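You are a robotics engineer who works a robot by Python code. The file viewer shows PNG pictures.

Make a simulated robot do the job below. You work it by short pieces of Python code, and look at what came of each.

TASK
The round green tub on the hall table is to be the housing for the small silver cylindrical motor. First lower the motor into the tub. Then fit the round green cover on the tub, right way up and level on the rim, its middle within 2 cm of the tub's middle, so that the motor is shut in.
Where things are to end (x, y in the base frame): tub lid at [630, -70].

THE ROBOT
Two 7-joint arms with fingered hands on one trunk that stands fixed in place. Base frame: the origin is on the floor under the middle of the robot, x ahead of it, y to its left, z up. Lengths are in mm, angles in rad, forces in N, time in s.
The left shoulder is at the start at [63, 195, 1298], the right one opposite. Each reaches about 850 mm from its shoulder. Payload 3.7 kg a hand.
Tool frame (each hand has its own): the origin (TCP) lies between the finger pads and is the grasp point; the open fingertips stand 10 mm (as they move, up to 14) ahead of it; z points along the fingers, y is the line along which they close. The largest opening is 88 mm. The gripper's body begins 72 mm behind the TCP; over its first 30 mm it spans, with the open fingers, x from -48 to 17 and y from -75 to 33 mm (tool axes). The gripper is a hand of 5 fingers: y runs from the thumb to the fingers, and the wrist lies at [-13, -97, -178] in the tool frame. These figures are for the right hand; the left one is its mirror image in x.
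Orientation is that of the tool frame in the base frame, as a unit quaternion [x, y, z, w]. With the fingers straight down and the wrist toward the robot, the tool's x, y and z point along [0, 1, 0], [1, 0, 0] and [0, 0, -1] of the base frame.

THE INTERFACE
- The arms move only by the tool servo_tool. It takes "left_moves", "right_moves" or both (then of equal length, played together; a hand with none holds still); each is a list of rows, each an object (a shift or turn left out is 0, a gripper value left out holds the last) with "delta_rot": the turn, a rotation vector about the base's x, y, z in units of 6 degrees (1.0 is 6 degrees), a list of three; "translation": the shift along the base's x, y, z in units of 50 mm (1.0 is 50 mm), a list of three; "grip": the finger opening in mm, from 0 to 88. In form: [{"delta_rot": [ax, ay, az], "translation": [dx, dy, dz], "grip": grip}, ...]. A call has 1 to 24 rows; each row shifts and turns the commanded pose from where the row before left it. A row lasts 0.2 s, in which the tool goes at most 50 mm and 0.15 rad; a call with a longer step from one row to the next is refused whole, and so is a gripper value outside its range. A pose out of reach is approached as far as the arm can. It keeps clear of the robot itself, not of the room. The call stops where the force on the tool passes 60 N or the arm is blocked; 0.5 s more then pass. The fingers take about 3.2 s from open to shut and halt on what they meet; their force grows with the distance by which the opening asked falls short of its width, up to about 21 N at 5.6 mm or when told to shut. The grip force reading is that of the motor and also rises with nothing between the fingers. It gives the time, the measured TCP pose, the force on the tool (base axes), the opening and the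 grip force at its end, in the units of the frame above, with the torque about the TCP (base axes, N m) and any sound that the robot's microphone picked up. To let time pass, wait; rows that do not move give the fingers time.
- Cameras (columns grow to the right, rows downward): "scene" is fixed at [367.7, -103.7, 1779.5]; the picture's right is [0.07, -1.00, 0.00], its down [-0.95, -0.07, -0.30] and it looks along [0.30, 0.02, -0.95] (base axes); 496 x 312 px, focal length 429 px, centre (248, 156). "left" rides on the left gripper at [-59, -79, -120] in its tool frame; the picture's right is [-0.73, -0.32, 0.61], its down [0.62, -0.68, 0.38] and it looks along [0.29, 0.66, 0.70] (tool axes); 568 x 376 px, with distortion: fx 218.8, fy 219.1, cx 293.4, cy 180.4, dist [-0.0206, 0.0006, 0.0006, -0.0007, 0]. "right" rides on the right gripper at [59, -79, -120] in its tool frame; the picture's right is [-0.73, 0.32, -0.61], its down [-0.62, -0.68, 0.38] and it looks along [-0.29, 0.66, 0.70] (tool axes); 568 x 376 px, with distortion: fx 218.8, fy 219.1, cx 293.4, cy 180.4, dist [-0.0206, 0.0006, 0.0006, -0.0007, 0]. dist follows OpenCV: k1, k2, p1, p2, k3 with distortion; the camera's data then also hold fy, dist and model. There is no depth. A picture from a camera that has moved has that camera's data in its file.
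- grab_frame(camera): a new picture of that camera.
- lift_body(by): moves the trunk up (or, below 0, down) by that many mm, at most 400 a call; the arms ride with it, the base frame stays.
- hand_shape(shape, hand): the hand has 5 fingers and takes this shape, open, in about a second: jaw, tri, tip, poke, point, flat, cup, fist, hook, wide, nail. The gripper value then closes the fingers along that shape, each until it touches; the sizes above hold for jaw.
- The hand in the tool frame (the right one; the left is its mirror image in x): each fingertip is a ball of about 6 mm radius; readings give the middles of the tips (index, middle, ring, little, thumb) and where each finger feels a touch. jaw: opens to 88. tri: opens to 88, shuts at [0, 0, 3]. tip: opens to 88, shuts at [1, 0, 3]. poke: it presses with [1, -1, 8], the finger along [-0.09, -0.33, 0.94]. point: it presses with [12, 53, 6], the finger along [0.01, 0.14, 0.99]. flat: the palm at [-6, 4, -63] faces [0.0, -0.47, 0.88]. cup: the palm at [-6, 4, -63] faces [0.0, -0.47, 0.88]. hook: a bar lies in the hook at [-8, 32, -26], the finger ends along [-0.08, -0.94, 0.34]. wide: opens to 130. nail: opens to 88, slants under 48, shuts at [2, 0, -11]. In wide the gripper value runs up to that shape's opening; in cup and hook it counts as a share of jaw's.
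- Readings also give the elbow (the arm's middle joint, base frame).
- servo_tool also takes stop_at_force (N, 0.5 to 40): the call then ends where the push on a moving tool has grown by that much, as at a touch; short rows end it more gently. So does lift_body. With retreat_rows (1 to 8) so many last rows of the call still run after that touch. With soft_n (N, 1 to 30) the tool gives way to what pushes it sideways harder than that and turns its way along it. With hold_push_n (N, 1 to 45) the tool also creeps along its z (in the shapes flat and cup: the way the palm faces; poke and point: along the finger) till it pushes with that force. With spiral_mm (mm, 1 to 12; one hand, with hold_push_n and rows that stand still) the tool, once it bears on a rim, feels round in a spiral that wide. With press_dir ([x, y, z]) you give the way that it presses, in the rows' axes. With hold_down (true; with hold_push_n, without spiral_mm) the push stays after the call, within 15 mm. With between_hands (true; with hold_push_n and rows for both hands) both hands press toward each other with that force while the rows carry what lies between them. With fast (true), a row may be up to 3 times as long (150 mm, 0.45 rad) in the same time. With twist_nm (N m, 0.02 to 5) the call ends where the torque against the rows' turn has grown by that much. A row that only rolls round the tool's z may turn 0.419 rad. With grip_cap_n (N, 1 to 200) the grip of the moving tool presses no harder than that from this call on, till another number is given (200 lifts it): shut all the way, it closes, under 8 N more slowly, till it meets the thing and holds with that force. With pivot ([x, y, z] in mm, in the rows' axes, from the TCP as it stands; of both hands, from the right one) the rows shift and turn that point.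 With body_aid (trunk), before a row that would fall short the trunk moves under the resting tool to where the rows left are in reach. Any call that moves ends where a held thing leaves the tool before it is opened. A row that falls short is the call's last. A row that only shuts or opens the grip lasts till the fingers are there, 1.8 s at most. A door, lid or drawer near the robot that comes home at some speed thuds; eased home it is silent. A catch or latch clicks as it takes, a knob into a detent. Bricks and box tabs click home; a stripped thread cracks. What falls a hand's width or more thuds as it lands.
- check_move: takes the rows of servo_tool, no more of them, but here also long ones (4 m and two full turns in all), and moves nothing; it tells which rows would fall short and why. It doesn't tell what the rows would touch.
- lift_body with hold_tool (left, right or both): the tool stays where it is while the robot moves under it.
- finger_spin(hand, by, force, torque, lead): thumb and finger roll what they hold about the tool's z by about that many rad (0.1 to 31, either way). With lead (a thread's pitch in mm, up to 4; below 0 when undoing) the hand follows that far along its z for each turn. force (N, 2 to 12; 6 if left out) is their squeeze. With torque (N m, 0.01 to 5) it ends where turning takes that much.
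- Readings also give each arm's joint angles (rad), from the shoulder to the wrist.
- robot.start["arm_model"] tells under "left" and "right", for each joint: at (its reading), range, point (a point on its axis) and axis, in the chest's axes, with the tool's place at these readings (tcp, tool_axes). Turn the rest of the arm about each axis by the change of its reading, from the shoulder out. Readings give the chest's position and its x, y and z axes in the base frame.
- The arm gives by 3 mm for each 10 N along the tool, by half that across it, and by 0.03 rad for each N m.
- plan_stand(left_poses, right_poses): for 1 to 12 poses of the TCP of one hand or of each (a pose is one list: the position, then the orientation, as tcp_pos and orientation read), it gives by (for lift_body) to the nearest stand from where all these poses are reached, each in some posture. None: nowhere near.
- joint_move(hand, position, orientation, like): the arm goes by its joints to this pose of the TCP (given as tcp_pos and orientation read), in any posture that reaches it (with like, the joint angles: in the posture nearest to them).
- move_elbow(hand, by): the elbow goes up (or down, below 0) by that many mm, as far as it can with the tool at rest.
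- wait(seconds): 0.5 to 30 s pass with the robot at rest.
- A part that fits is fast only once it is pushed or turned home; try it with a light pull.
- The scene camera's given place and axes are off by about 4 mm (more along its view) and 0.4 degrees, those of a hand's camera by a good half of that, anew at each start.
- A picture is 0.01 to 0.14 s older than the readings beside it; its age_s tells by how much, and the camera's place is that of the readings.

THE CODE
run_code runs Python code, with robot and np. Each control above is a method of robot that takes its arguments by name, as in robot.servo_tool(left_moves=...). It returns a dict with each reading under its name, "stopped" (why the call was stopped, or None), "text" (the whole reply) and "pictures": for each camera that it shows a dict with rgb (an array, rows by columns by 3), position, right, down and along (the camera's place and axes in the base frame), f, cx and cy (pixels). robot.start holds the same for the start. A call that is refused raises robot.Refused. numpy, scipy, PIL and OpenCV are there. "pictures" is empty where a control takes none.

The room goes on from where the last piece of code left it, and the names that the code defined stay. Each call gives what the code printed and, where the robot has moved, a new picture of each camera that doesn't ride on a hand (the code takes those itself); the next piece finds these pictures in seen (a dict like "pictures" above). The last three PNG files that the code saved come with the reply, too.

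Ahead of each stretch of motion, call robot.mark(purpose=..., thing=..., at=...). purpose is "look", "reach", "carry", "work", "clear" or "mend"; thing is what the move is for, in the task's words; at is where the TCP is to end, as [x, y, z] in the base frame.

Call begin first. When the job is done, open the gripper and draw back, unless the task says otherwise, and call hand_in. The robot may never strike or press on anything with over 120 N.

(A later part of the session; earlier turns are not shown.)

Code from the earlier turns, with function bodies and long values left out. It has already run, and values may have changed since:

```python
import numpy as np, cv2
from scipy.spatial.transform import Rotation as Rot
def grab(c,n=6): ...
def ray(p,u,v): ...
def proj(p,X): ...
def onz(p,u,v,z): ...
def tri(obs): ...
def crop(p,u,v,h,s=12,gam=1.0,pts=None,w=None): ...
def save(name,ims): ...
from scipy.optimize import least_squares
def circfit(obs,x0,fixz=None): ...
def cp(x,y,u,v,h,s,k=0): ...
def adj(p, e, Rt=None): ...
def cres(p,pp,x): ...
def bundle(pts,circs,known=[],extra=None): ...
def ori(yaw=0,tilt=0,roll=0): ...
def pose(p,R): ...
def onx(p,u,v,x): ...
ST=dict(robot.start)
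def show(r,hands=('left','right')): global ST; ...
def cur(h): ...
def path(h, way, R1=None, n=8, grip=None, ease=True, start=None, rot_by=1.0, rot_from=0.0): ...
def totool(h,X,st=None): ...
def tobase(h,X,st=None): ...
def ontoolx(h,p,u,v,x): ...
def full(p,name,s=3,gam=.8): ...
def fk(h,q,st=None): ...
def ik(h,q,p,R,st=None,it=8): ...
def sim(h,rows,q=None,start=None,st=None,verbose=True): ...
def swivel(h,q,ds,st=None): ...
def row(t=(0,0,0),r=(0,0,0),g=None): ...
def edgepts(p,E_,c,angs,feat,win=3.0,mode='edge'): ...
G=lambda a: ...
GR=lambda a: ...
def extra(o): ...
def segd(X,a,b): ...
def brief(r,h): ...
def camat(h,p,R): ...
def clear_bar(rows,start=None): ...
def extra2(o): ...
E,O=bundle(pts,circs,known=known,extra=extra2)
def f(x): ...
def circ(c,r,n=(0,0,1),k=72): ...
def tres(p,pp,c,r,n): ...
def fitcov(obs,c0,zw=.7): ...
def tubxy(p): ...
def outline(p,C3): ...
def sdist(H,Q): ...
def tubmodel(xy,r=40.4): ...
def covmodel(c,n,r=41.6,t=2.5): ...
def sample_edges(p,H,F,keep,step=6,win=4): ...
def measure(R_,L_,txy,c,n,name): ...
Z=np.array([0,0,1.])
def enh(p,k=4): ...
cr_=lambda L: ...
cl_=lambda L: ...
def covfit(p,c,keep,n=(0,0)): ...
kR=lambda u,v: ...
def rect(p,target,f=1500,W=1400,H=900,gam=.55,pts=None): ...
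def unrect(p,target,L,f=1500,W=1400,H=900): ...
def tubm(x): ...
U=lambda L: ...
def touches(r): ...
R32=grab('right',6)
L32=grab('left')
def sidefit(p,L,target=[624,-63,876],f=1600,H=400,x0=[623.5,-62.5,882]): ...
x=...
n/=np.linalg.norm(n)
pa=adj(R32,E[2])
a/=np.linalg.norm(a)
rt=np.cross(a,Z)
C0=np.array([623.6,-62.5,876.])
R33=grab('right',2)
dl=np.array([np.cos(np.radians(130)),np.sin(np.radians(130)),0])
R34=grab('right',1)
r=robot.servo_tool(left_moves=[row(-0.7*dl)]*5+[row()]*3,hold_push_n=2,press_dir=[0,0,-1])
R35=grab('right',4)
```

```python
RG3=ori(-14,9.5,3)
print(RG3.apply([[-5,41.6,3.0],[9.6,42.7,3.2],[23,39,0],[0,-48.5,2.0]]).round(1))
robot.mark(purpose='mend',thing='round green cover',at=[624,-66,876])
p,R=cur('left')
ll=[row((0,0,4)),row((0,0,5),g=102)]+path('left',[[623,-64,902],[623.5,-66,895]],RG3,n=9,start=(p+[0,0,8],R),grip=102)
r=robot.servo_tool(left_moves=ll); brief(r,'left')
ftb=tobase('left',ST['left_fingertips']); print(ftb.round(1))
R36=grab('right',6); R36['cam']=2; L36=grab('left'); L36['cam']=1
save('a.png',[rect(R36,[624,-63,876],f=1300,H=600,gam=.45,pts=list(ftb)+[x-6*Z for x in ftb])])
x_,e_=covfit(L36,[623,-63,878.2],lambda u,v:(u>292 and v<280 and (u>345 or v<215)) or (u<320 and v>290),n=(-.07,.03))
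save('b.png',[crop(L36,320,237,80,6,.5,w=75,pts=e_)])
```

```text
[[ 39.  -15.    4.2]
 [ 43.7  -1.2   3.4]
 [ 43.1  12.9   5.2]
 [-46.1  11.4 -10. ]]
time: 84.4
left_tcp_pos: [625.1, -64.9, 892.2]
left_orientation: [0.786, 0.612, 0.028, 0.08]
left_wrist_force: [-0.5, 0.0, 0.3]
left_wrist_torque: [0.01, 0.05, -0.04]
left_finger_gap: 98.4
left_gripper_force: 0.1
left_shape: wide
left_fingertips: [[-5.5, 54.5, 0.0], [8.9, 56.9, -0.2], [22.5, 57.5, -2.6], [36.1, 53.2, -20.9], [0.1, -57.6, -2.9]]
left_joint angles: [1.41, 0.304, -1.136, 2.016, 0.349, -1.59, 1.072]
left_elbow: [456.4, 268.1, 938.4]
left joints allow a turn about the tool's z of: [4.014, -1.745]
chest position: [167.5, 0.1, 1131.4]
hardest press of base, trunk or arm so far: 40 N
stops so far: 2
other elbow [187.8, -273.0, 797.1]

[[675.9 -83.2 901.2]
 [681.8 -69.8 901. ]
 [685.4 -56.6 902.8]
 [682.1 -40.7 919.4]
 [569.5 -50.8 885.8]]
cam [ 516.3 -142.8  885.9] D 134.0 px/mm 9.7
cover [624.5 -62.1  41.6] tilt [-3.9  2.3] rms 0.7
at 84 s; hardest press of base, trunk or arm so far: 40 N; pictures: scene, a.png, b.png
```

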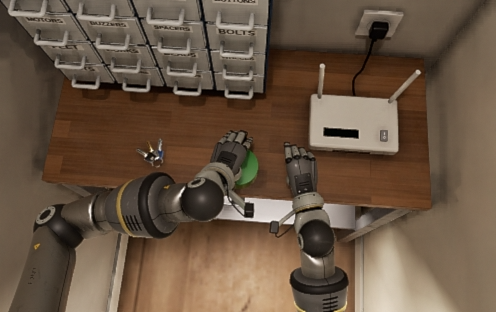

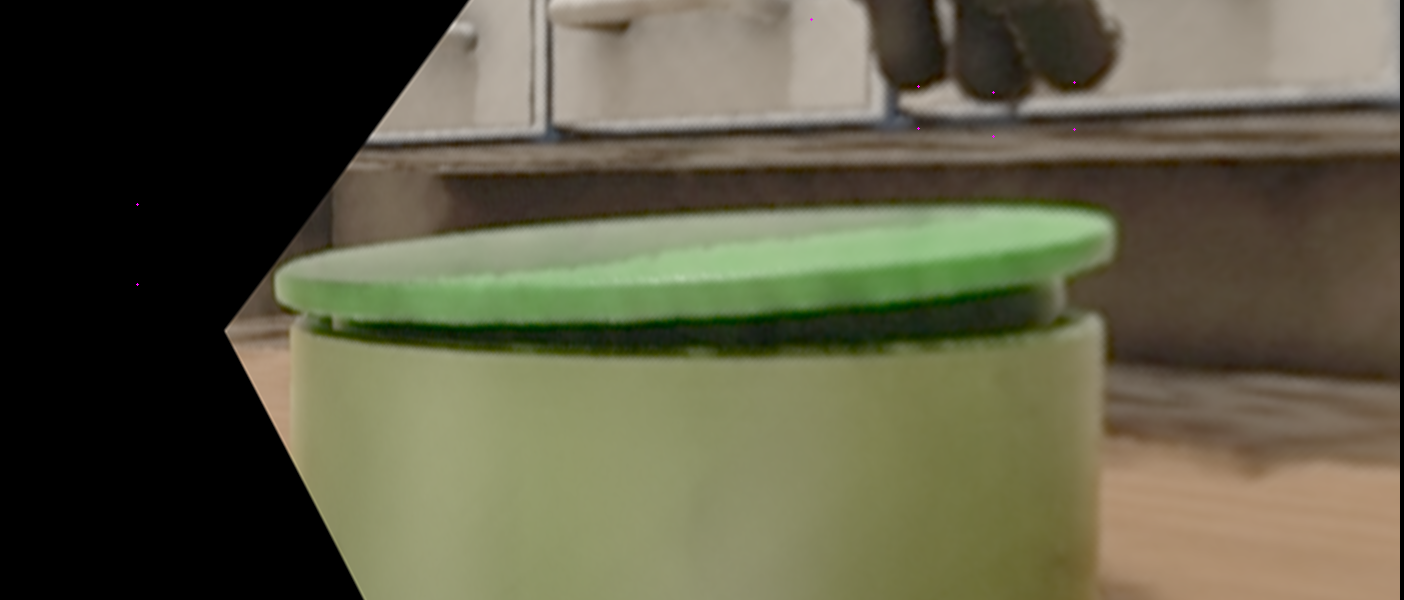

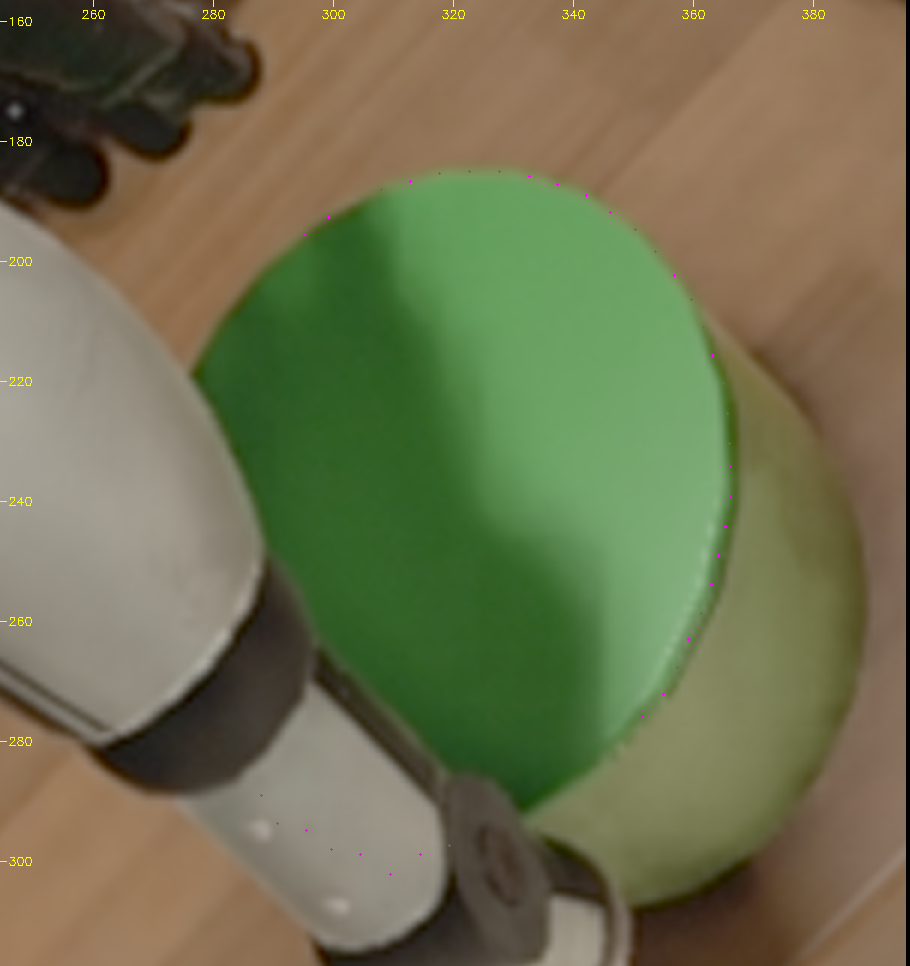

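```python
r=robot.servo_tool(left_moves=path('left',[[623.8,-65.8,875.2]],RG3,n=4,grip=95),stop_at_force=3); brief(r,'left')
print(tobase('left',ST['left_fingertips']).round(1))
ims=[]
if not r['stopped']:
    r=robot.servo_tool(left_moves=[row(g=68)],grip_cap_n=8); brief(r,'left'); touches(r)
    print(tobase('left',ST['left_fingertips']).round(1))
R37=grab('right',4); R37['cam']=2; L37=grab('left',3); L37['cam']=1; ST37=dict(ST)
save('a.png',[rect(R37,[624,-63,876],f=1300,H=500,gam=.45)]);save('b.png',[crop(L37,320,237,80,6,.5,w=75)])
```

```text
time: 85.7
left_tcp_pos: [624.2, -67.9, 875.7]
left_orientation: [0.787, 0.611, 0.031, 0.082]
left_wrist_force: [0.3, 0.1, 1.0]
left_wrist_torque: [0.05, 0.0, 0.02]
left_finger_gap: 91.4
left_gripper_force: 0.0
left_shape: wide
left_fingertips: [[-4.9, 53.1, 0.2], [8.5, 52.8, 2.3], [22.7, 53.9, -1.8], [36.3, 52.0, -19.0], [0.4, -54.1, -0.2]]
left_joint angles: [1.381, 0.307, -1.161, 2.005, 0.305, -1.557, 1.079]
left_elbow: [449.2, 269.1, 931.7]
left joints allow a turn about the tool's z of: [4.014, -0.698]
chest position: [167.5, -0.0, 1131.4]
hardest press of base, trunk or arm so far: 40 N
stops so far: 2
other elbow [187.8, -273.0, 797.1]

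[[673.8 -85.4 884.6]
 [677.2 -72.6 881.8]
 [681.2 -58.7 885.3]
 [680.2 -43.6 901.2]
 [572.5 -54.5 866.8]]
time: 87.0
left_tcp_pos: [624.4, -67.8, 876.0]
left_orientation: [0.787, 0.611, 0.031, 0.082]
left_wrist_force: [-0.1, -0.6, 0.0]
left_mean force: [-0.1, 0.07, 0.51]
left_wrist_torque: [-0.02, 0.02, 0.0]
left_finger_gap: 78.7
left_gripper_force: 7.7
left_shape: wide
left_fingertips: [[-5.0, 45.2, 3.0], [9.9, 46.1, 3.4], [24.0, 42.7, -0.6], [36.1, 40.9, -12.1], [0.1, -45.6, 2.2]]
left_touch: [[-5.3, 40.5, 0.5], [9.4, 42.1, 3.2], [22.0, 38.7, -0.3], -, [-1.2, -41.3, -7.0]]
left_joint angles: [1.381, 0.307, -1.159, 2.005, 0.307, -1.557, 1.079]
left_elbow: [449.2, 269.1, 931.7]
left joints allow a turn about the tool's z of: [4.014, -0.698]
chest position: [167.5, -0.0, 1131.4]
hardest press of base, trunk or arm so far: 40 N
stops so far: 2
other elbow [187.8, -273.0, 797.1]

[[661.9, -82.7, 882.5], [667.5, -69.1, 879.4], [666.9, -55.8, 881.6], None, [583.6, -58.4, 876.1]]
[[666.8 -83.8 880.8]
 [671.5 -69.6 879.8]
 [671.2 -54.8 882.5]
 [670.8 -41.6 892.9]
 [581.1 -57.  866.2]]
cam [ 516.3 -142.8  885.5] D 134.0 px/mm 9.7
at 87 s; hardest press of base, trunk or arm so far: 40 N; pictures: scene, a.png, b.png
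```

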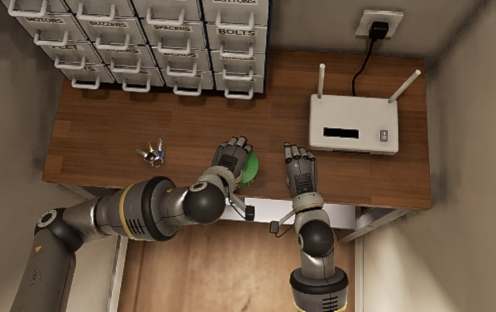

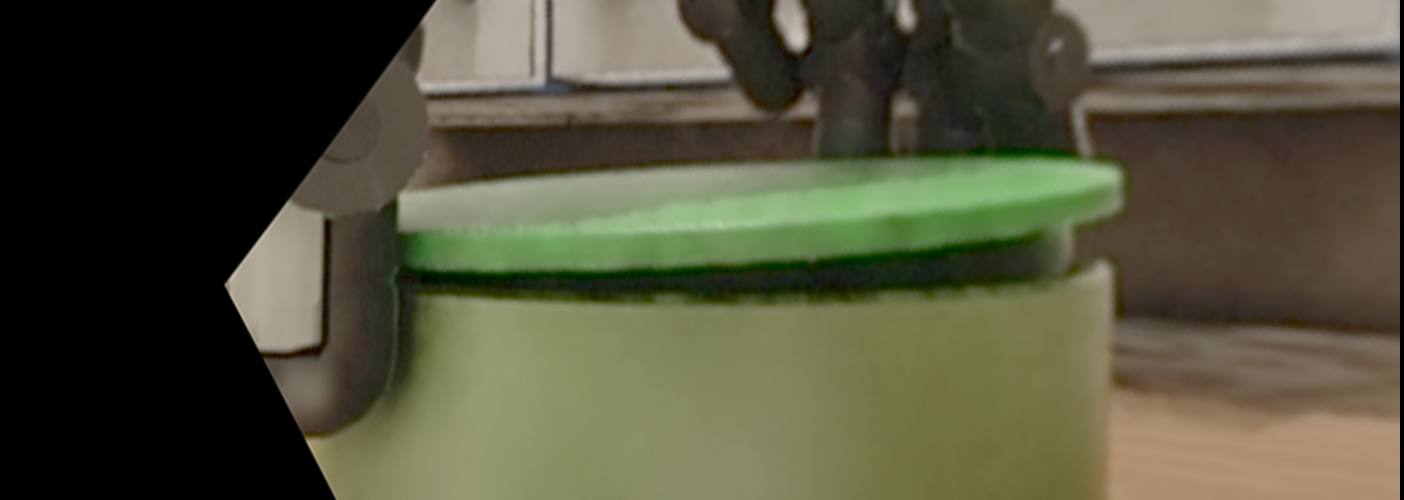

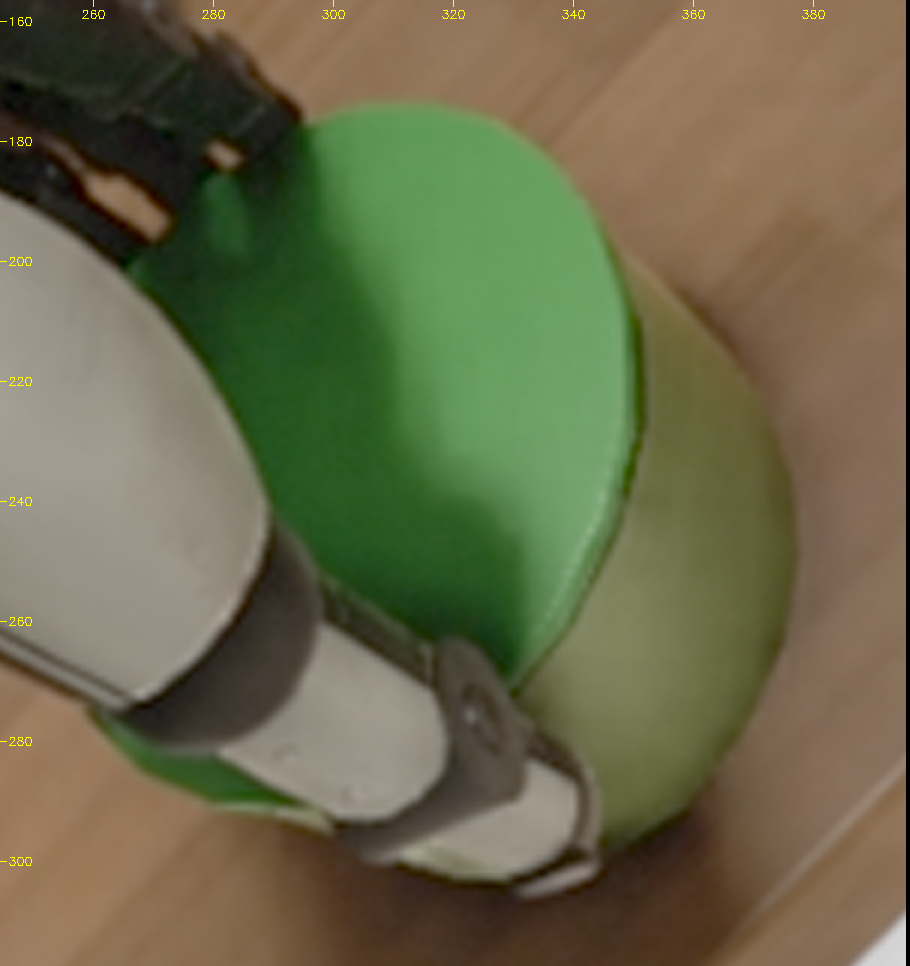

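```python
r=robot.servo_tool(left_moves=[row((0,0,2))]*3+[row()]*3,stop_at_force=5); brief(r,'left'); touches(r)
R38=grab('right',4); R38['cam']=2; L38=grab('left',3); L38['cam']=1; ST38=dict(ST)
save('a.png',[rect(R37,[624,-63,857],f=900,W=800,H=700,gam=.45),rect(R38,[624,-63,857],f=900,W=800,H=700,gam=.45)]);save('b.png',[crop(L38,320,237,80,6,.5,w=75)])
```

```text
time: 88.4
left_tcp_pos: [622.5, -67.9, 881.0]
left_orientation: [0.787, 0.611, 0.031, 0.082]
left_wrist_force: [0.0, 0.4, -0.6]
left_mean force: [0.08, 0.13, -0.59]
left_wrist_torque: [-0.02, -0.03, -0.01]
left_finger_gap: 78.2
left_gripper_force: 7.9
left_shape: wide
left_fingertips: [[-5.0, 45.2, 3.0], [9.9, 46.1, 3.4], [23.9, 43.5, -0.1], [36.0, 39.6, -12.1], [0.1, -45.6, 2.2]]
left_touch: [[-4.7, 41.3, 1.0], [9.1, 41.7, 3.1], [21.1, 39.1, -0.1], -, [0.3, -40.4, -6.1]]
left_joint angles: [1.388, 0.305, -1.152, 2.012, 0.314, -1.571, 1.077]
left_elbow: [452.0, 268.8, 933.7]
left joints allow a turn about the tool's z of: [4.014, -0.698]
chest position: [167.6, -0.0, 1131.4]
hardest press of base, trunk or arm so far: 40 N
stops so far: 2
other elbow [187.8, -273.0, 797.1]

[[661.0, -82.5, 887.1], [665.1, -69.4, 884.4], [665.2, -56.9, 886.5], None, [583.0, -57.4, 880.2]]
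cam [ 516.3 -142.8  885.5] D 134.0 px/mm 6.72
cam [ 516.3 -142.9  885.6] D 134.1 px/mm 6.71
at 88 s; hardest press of base, trunk or arm so far: 40 N; pictures: scene, a.png, b.png
```

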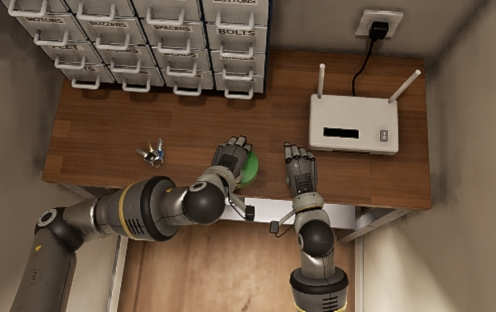

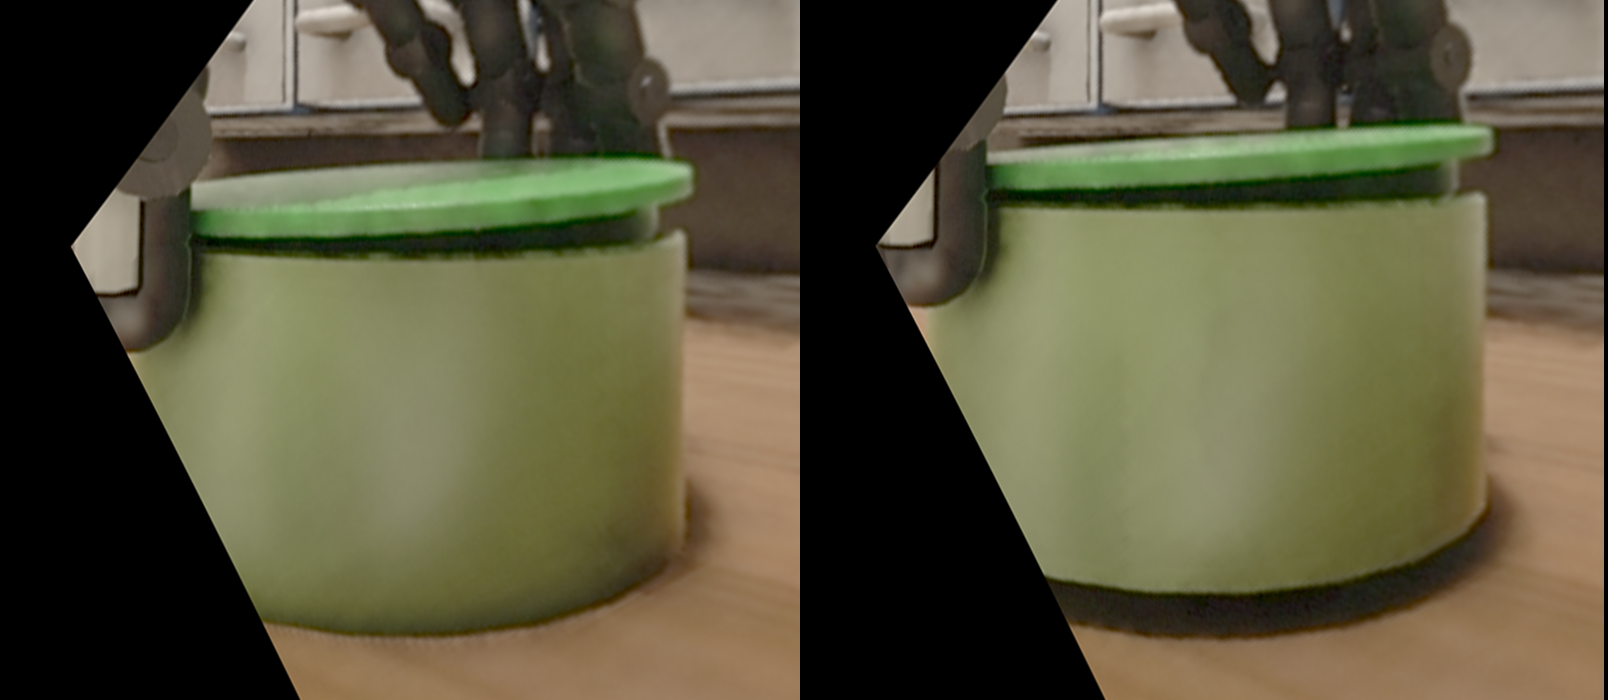

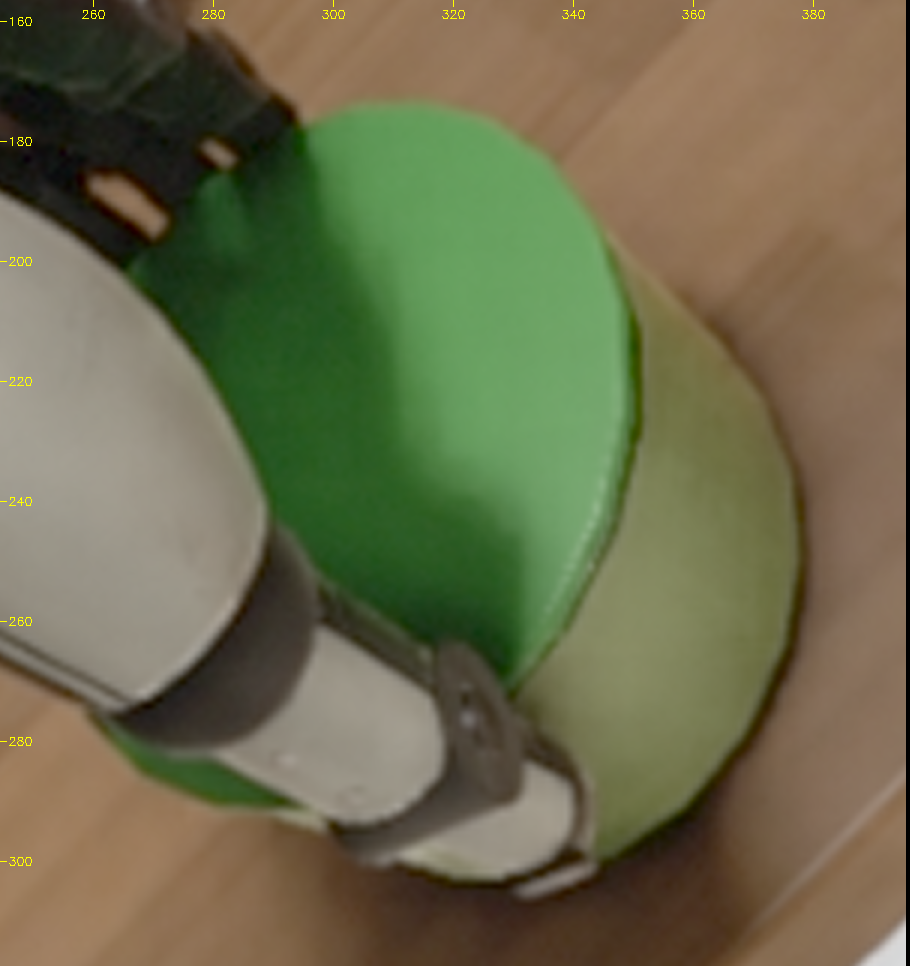

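```python
robot.mark(purpose='mend',thing='round green cover',at=[630,-73,876])
r=robot.servo_tool(left_moves=[row((2,-1.4,0),g=60),row((3,-2.2,-1)),row((2,-1.4,-1.5))]+[row((0,0,-1.5))]*5,stop_at_force=3,grip_cap_n=14); brief(r,'left')
ax=Rot.from_euler('z',-18,degrees=True).apply([0,-1,0])
r=robot.servo_tool(left_moves=[row()]*2+[row(r=1.0*ax)]*4+[row()]*2,hold_push_n=8,press_dir=[0,0,-1],pivot=[1,5,-4]); brief(r,'left'); touches(r)
R39=grab('right',2); R39['cam']=2; ST39=dict(ST)
save('a.png',[rect(R39,[631,-68,860],f=1100,W=1100,H=800,gam=.45)])
```

```text
time: 90.5
left_tcp_pos: [629.6, -71.2, 876.4]
left_orientation: [0.787, 0.611, 0.031, 0.082]
left_wrist_force: [-0.5, 0.6, 1.4]
left_wrist_torque: [0.0, -0.02, -0.01]
left_finger_gap: 79.3
left_gripper_force: 14.0
left_shape: wide
left_fingertips: [[-5.0, 45.2, 3.0], [9.3, 45.7, 2.7], [23.9, 43.5, -0.1], [36.0, 39.6, -12.1], [0.2, -46.3, 2.6]]
left_touch: [[-4.8, 41.5, 1.5], [9.3, 42.3, 2.9], [21.3, 38.4, 0.2], -, [-0.5, -40.7, -5.8]]
left_joint angles: [1.396, 0.295, -1.164, 1.974, 0.316, -1.543, 1.079]
left_elbow: [451.7, 267.1, 937.1]
left joints allow a turn about the tool's z of: [4.014, -0.698]
chest position: [167.4, -0.0, 1131.6]
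hardest press of base, trunk or arm so far: 40 N
stops so far: 2
stopped in row 8 (left hand): the force on the tool changed by as much as was asked; the commanded pose now lies on the row's line, as far along as the tool got
other elbow [187.8, -273.0, 797.1]

time: 92.2
left_tcp_pos: [628.6, -72.9, 874.0]
left_orientation: [0.786, 0.607, 0.049, 0.108]
left_wrist_force: [0.4, -0.4, 6.7]
left_mean force: [0.77, 0.07, 7.31]
left_wrist_torque: [0.07, 0.19, 0.02]
left_finger_gap: 79.3
left_gripper_force: 14.3
left_shape: wide
left_fingertips: [[-6.1, 46.2, 3.5], [7.9, 47.3, 3.3], [22.7, 44.3, -0.2], [36.0, 39.6, -12.1], [0.0, -45.1, 2.7]]
left_touch: [[-4.1, 41.4, 0.9], [8.4, 42.6, 3.1], [22.2, 39.6, 0.4], -, [-1.0, -39.1, -7.9]]
left_joint angles: [1.372, 0.312, -1.183, 2.0, 0.237, -1.504, 1.096]
left_elbow: [445.8, 271.3, 928.0]
left joints allow a turn about the tool's z of: [4.014, -1.222]
chest position: [166.9, 0.1, 1131.7]
hardest press of base, trunk or arm so far: 40 N
stops so far: 2
other elbow [187.8, -273.0, 797.1]

[[666.8, -86.9, 882.8], [671.6, -75.4, 880.3], [671.8, -61.0, 881.5], None, [589.8, -63.6, 872.8]]
cam [ 515.9 -142.8  885.6] D 137.2 px/mm 8.02
at 92 s; hardest press of base, trunk or arm so far: 40 N; pictures: scene, a.png
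```

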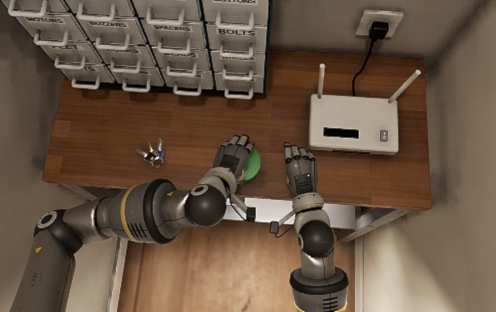

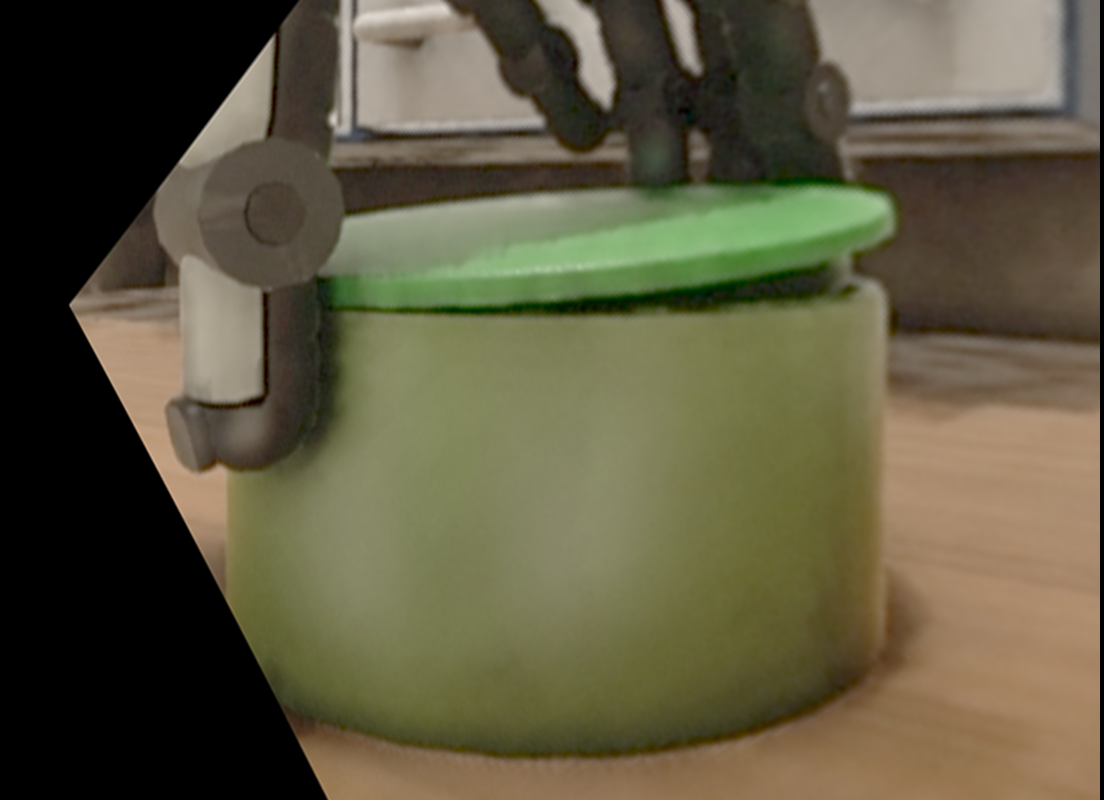

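```python
import inspect
pr=grab('right',6); pr['cam']=2
pl=grab('left',4); pl['cam']=1
ps=grab('scene',4); ps['cam']=0
save('a.png',[rect(pr,[630,-68,872],f=1500,W=1400,H=800)])
def up(p,k=2,gam=.7): return cv2.resize((255*(np.clip(p['rgb'],0,255)/255)**gam).astype(np.uint8),None,fx=k,fy=k,interpolation=cv2.INTER_CUBIC)
save('b.png',[up(pl,2)])
save('c.png',[up(ps,3)])
print(ST['text'])
```

```text
cam [ 515.9 -142.8  885.6] D 136.4 px/mm 11.0
time: 92.2
left_tcp_pos: [628.6, -72.9, 874.0]
left_orientation: [0.786, 0.607, 0.049, 0.108]
left_wrist_force: [0.4, -0.4, 6.7]
left_mean force: [0.77, 0.07, 7.31]
left_wrist_torque: [0.07, 0.19, 0.02]
left_finger_gap: 79.3
left_gripper_force: 14.3
left_shape: wide
left_fingertips: [[-6.1, 46.2, 3.5], [7.9, 47.3, 3.3], [22.7, 44.3, -0.2], [36.0, 39.6, -12.1], [0.0, -45.1, 2.7]]
left_touch: [[-4.1, 41.4, 0.9], [8.4, 42.6, 3.1], [22.2, 39.6, 0.4], -, [-1.0, -39.1, -7.9]]
left_joint angles: [1.372, 0.312, -1.183, 2.0, 0.237, -1.504, 1.096]
left_elbow: [445.8, 271.3, 928.0]
right_tcp_pos: [664.1, -167.0, 864.6]
right_orientation: [0.551, 0.72, 0.334, 0.258]
right_wrist_force: [0.2, 0.7, -0.3]
right_mean force: [-0.19, 0.1, -0.3]
right_wrist_torque: [0.02, -0.02, 0.0]
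right_finger_gap: 26.6
right_gripper_force: 0.1
right_shape: tip
right_fingertips: [[0.2, 19.0, 3.6], [-7.7, -2.6, -38.9], [-21.7, -6.1, -46.5], [-29.7, -7.1, -51.5], [-0.3, -20.5, 3.1]]
right_joint angles: [0.396, 0.23, -0.035, 2.115, 0.452, -0.508, -0.183]
right_elbow: [187.8, -273.0, 797.1]
left joints allow a turn about the tool's z of: [4.014, -1.222]
trunk travel left (down, up): [-148.0, 268.0]
chest position: [166.9, 0.1, 1131.7]
chest axes: [[0.8901, 0.0, -0.4558], [0.0, 1.0, -0.0001], [0.4558, 0.0001, 0.8901]]
hardest press of base, trunk or arm so far: 40 N
stops so far: 2
at 92 s; hardest press of base, trunk or arm so far: 40 N; pictures: a.png, b.png, c.png
```

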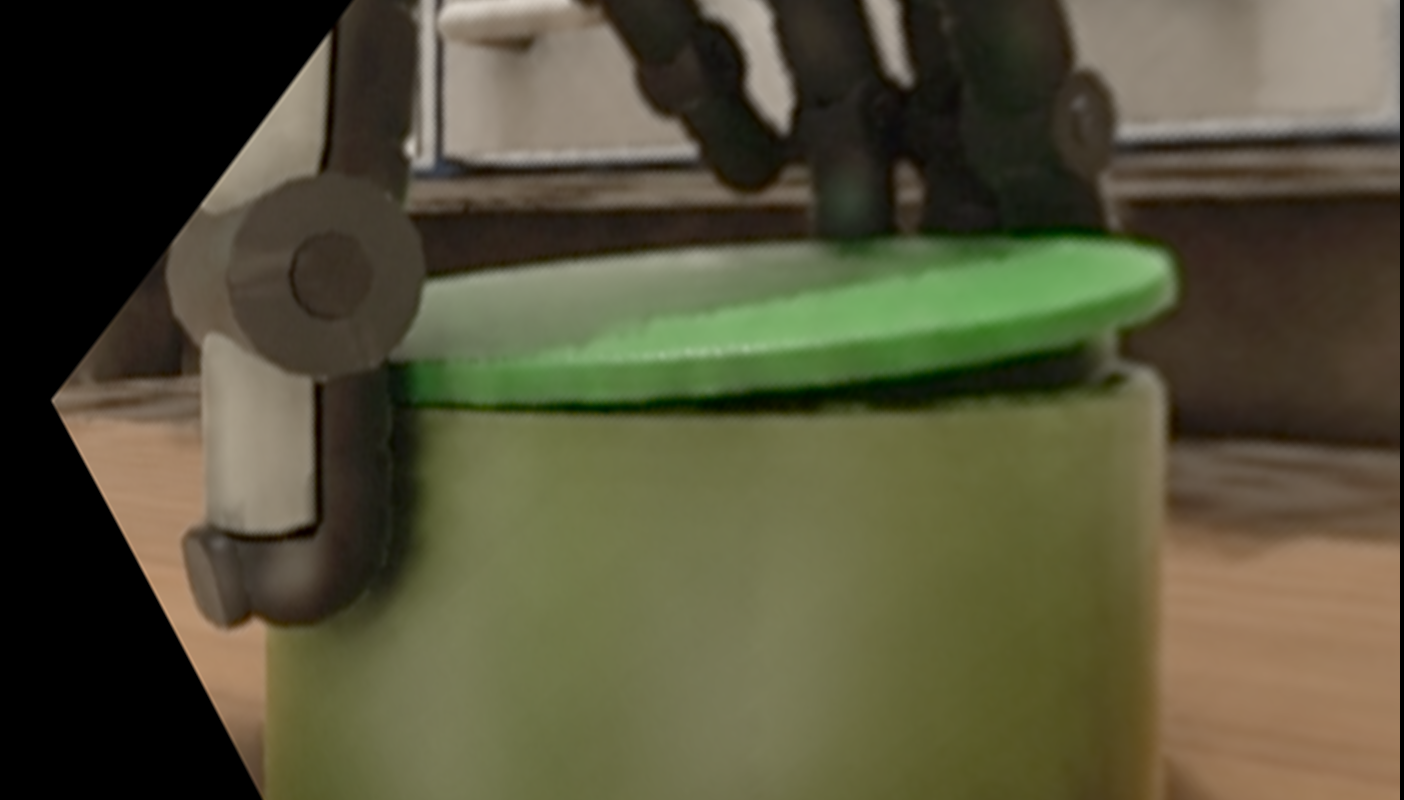

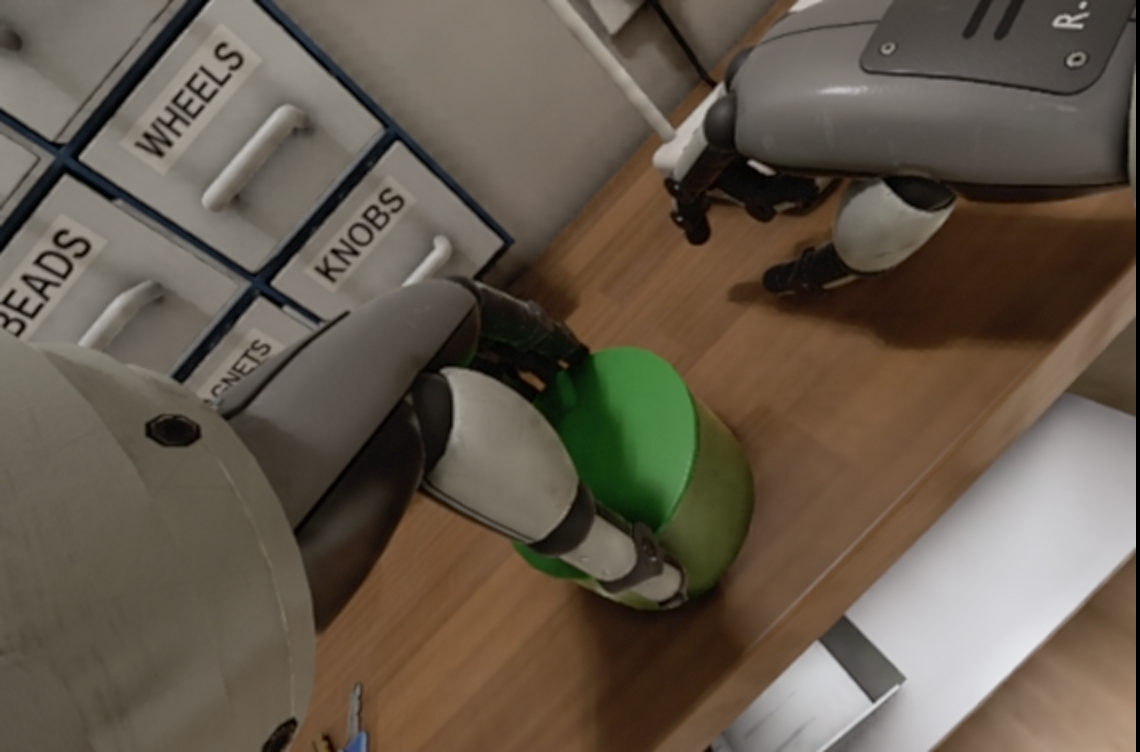

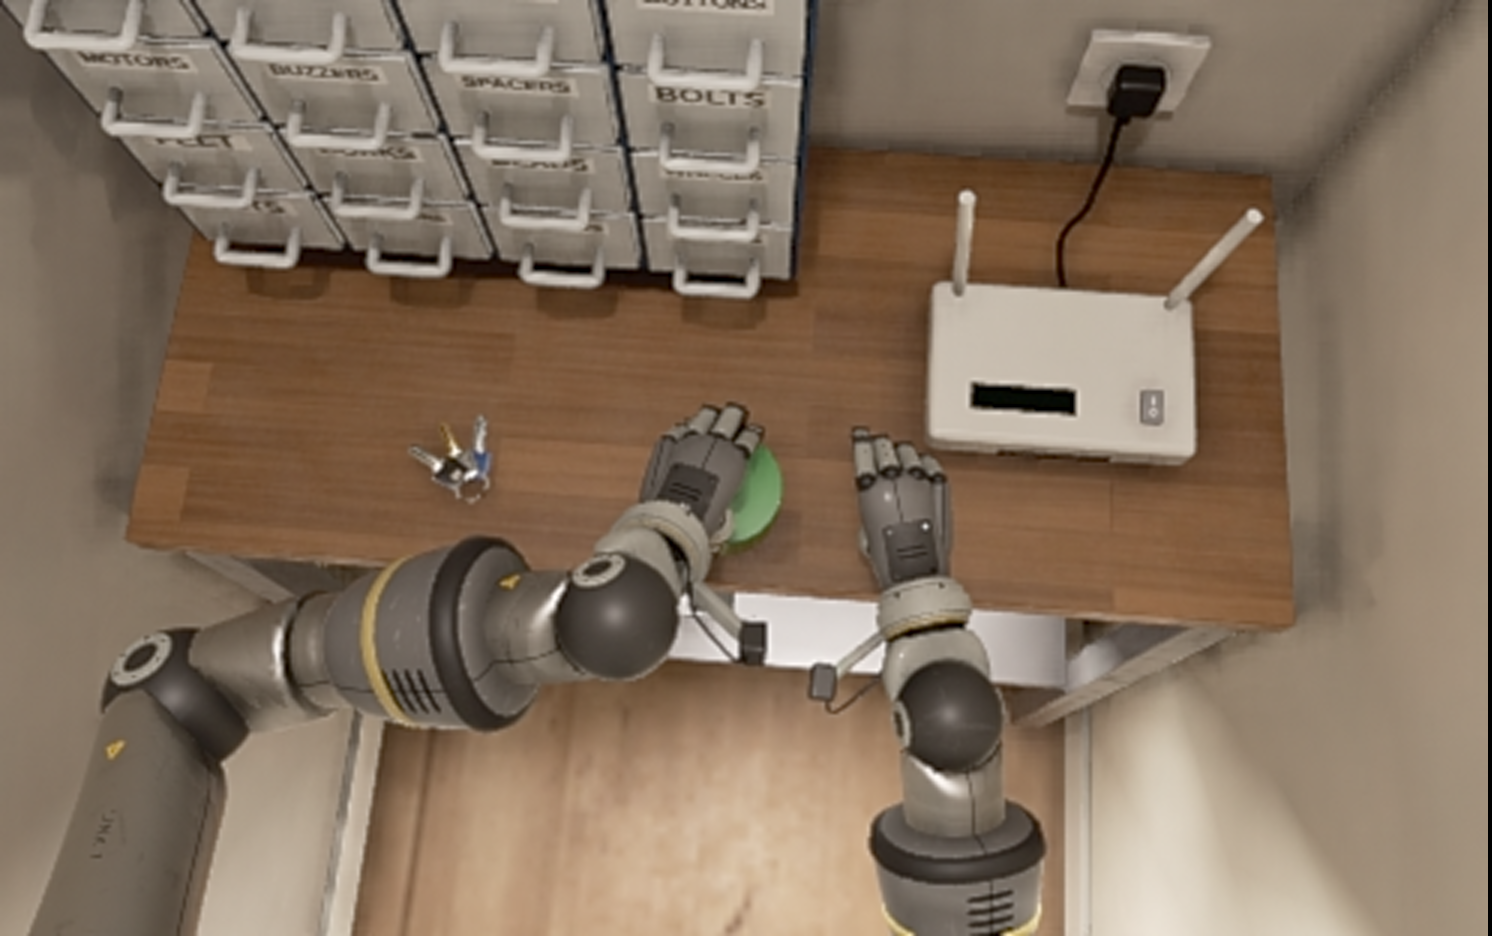

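```python
p0,R0=cur('left')
robot.mark(purpose='mend',thing='round green cover',at=[float(p0[0]),float(p0[1]),float(p0[2]+9)])
r=robot.servo_tool(left_moves=[row((0,0,3)),row((0,0,3)),row((0,0,3)),row((0,0,2)),row((0,0,1)),row(),row()])
brief(r,'left')
pr=grab('right',6); pr['cam']=2
save('a.png',[rect(pr,[630,-68,862],f=1500,W=1400,H=900)])
```

```text
time: 93.9
left_tcp_pos: [630.4, -71.4, 882.5]
left_orientation: [0.786, 0.607, 0.05, 0.108]
left_wrist_force: [0.3, 0.1, -1.3]
left_mean force: [-0.42, -0.25, -0.7]
left_wrist_torque: [0.02, 0.01, 0.01]
left_finger_gap: 78.1
left_gripper_force: 14.2
left_shape: wide
left_fingertips: [[-5.2, 45.3, 3.1], [10.0, 45.7, 2.7], [23.1, 42.6, -0.2], [36.0, 39.6, -12.1], [0.0, -45.1, 2.7]]
left_touch: [[-4.6, 41.6, 2.0], [8.9, 42.7, 2.8], [22.3, 39.2, -0.5], -, [0.4, -40.7, -6.2]]
left_joint angles: [1.381, 0.309, -1.173, 2.011, 0.246, -1.524, 1.091]
left_elbow: [448.9, 271.2, 930.3]
left joints allow a turn about the tool's z of: [4.014, -0.698]
chest position: [167.5, -0.0, 1131.6]
hardest press of base, trunk or arm so far: 40 N
stops so far: 2
other elbow [187.8, -273.0, 797.1]

cam [ 516.3 -142.8  885.8] D 136.1 px/mm 11.03
at 94 s; hardest press of base, trunk or arm so far: 40 N; pictures: scene, a.png
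```

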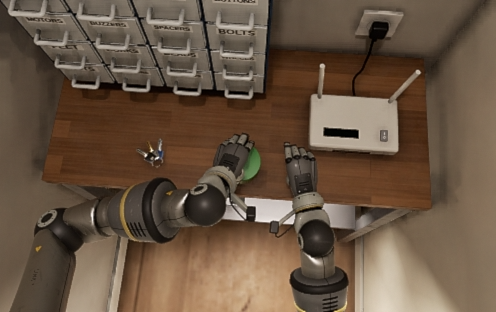

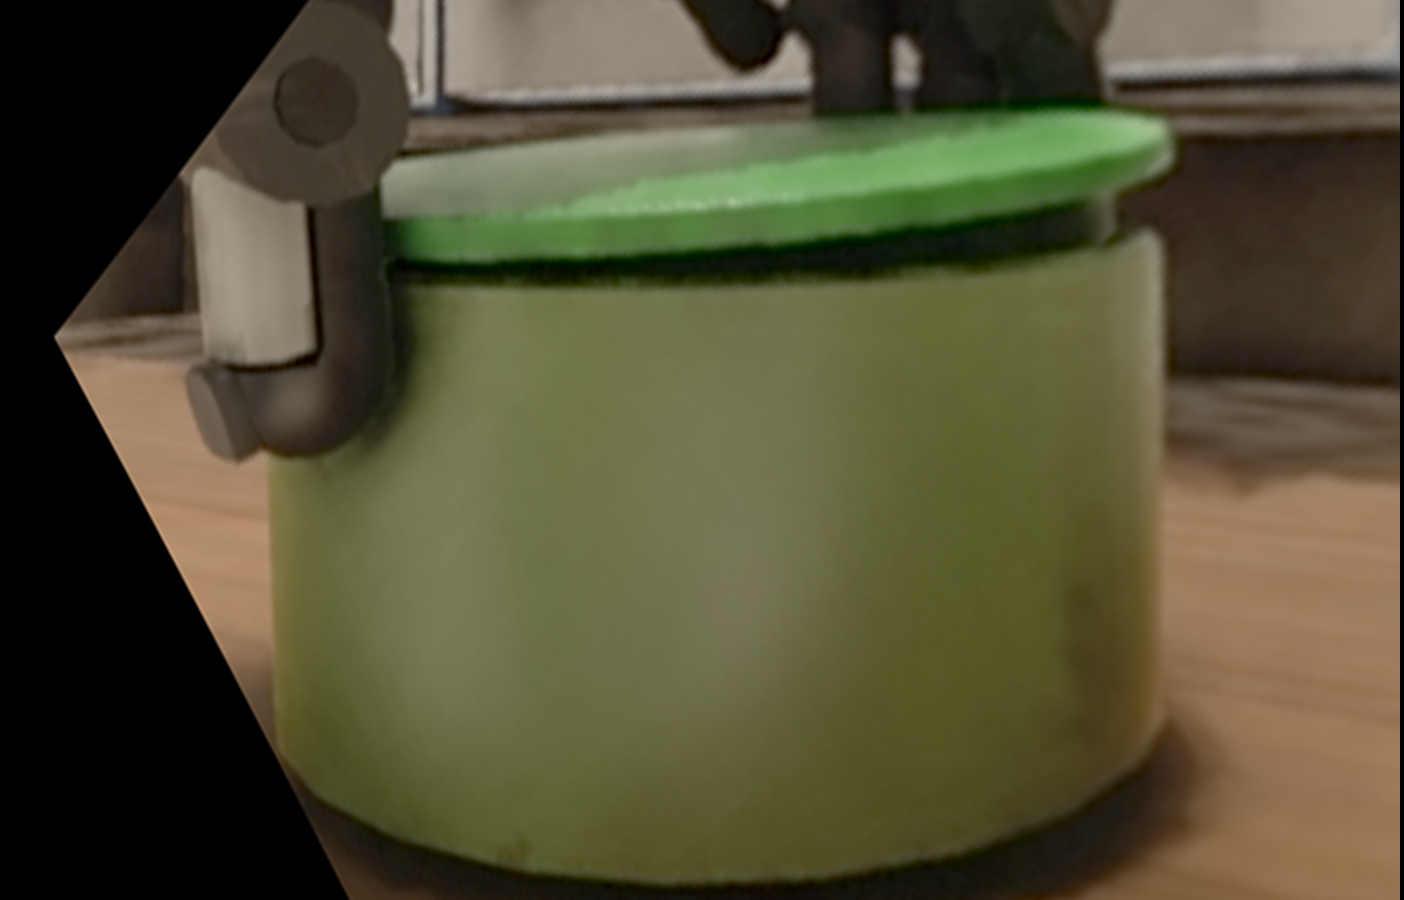

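```python
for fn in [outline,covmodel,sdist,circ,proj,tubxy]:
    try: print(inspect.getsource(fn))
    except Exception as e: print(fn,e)
pr=grab('right',10); pr['cam']=2
pH=pr
save('a.png',[rect(pr,[630,-68,882],f=2200,W=1500,H=700,gam=.45)])
pl=grab('left',8); pl['cam']=1
im=(255*(np.clip(pl['rgb'],0,255)/255)**.5).astype(np.uint8)[160:320,240:400]
save('b.png',[cv2.resize(im,None,fx=6,fy=6,interpolation=cv2.INTER_CUBIC)])
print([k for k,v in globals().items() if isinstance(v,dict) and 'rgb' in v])
```

```text
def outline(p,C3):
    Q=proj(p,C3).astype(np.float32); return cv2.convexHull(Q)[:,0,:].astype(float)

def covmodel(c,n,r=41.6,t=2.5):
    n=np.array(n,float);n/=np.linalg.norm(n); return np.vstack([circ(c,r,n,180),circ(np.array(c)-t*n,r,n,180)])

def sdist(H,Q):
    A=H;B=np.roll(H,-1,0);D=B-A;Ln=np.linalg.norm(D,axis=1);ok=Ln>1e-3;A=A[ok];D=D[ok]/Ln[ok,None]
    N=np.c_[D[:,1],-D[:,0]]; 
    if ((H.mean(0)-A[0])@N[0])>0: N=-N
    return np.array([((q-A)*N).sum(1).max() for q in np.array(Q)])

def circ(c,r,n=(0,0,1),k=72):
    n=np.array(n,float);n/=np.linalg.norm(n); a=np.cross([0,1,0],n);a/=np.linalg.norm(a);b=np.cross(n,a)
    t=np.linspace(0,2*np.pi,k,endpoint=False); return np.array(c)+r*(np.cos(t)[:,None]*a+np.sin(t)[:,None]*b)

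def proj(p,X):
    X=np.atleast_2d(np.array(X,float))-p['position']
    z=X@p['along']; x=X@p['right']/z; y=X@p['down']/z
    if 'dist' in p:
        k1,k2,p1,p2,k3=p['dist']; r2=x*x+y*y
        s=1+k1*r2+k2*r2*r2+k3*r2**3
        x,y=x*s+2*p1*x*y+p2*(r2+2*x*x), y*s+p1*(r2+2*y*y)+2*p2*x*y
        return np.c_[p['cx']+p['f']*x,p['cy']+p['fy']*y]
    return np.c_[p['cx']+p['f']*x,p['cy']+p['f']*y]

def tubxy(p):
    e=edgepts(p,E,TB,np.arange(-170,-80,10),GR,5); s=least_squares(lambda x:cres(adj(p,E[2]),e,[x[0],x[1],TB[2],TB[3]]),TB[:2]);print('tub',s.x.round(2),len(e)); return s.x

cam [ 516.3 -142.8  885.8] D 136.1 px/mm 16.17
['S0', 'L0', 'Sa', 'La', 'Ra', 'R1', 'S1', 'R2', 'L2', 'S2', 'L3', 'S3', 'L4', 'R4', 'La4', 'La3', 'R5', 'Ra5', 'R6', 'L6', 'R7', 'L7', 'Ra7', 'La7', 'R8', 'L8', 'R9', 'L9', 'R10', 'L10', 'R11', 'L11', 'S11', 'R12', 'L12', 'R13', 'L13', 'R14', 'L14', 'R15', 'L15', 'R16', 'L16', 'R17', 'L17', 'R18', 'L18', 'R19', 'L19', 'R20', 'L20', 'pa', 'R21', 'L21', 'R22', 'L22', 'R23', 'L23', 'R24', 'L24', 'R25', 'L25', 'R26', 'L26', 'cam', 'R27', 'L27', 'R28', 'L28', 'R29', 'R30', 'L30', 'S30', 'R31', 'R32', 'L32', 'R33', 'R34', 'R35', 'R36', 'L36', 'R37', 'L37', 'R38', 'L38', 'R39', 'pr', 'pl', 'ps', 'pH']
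at 94 s; hardest press of base, trunk or arm so far: 40 N; pictures: a.png, b.png
```

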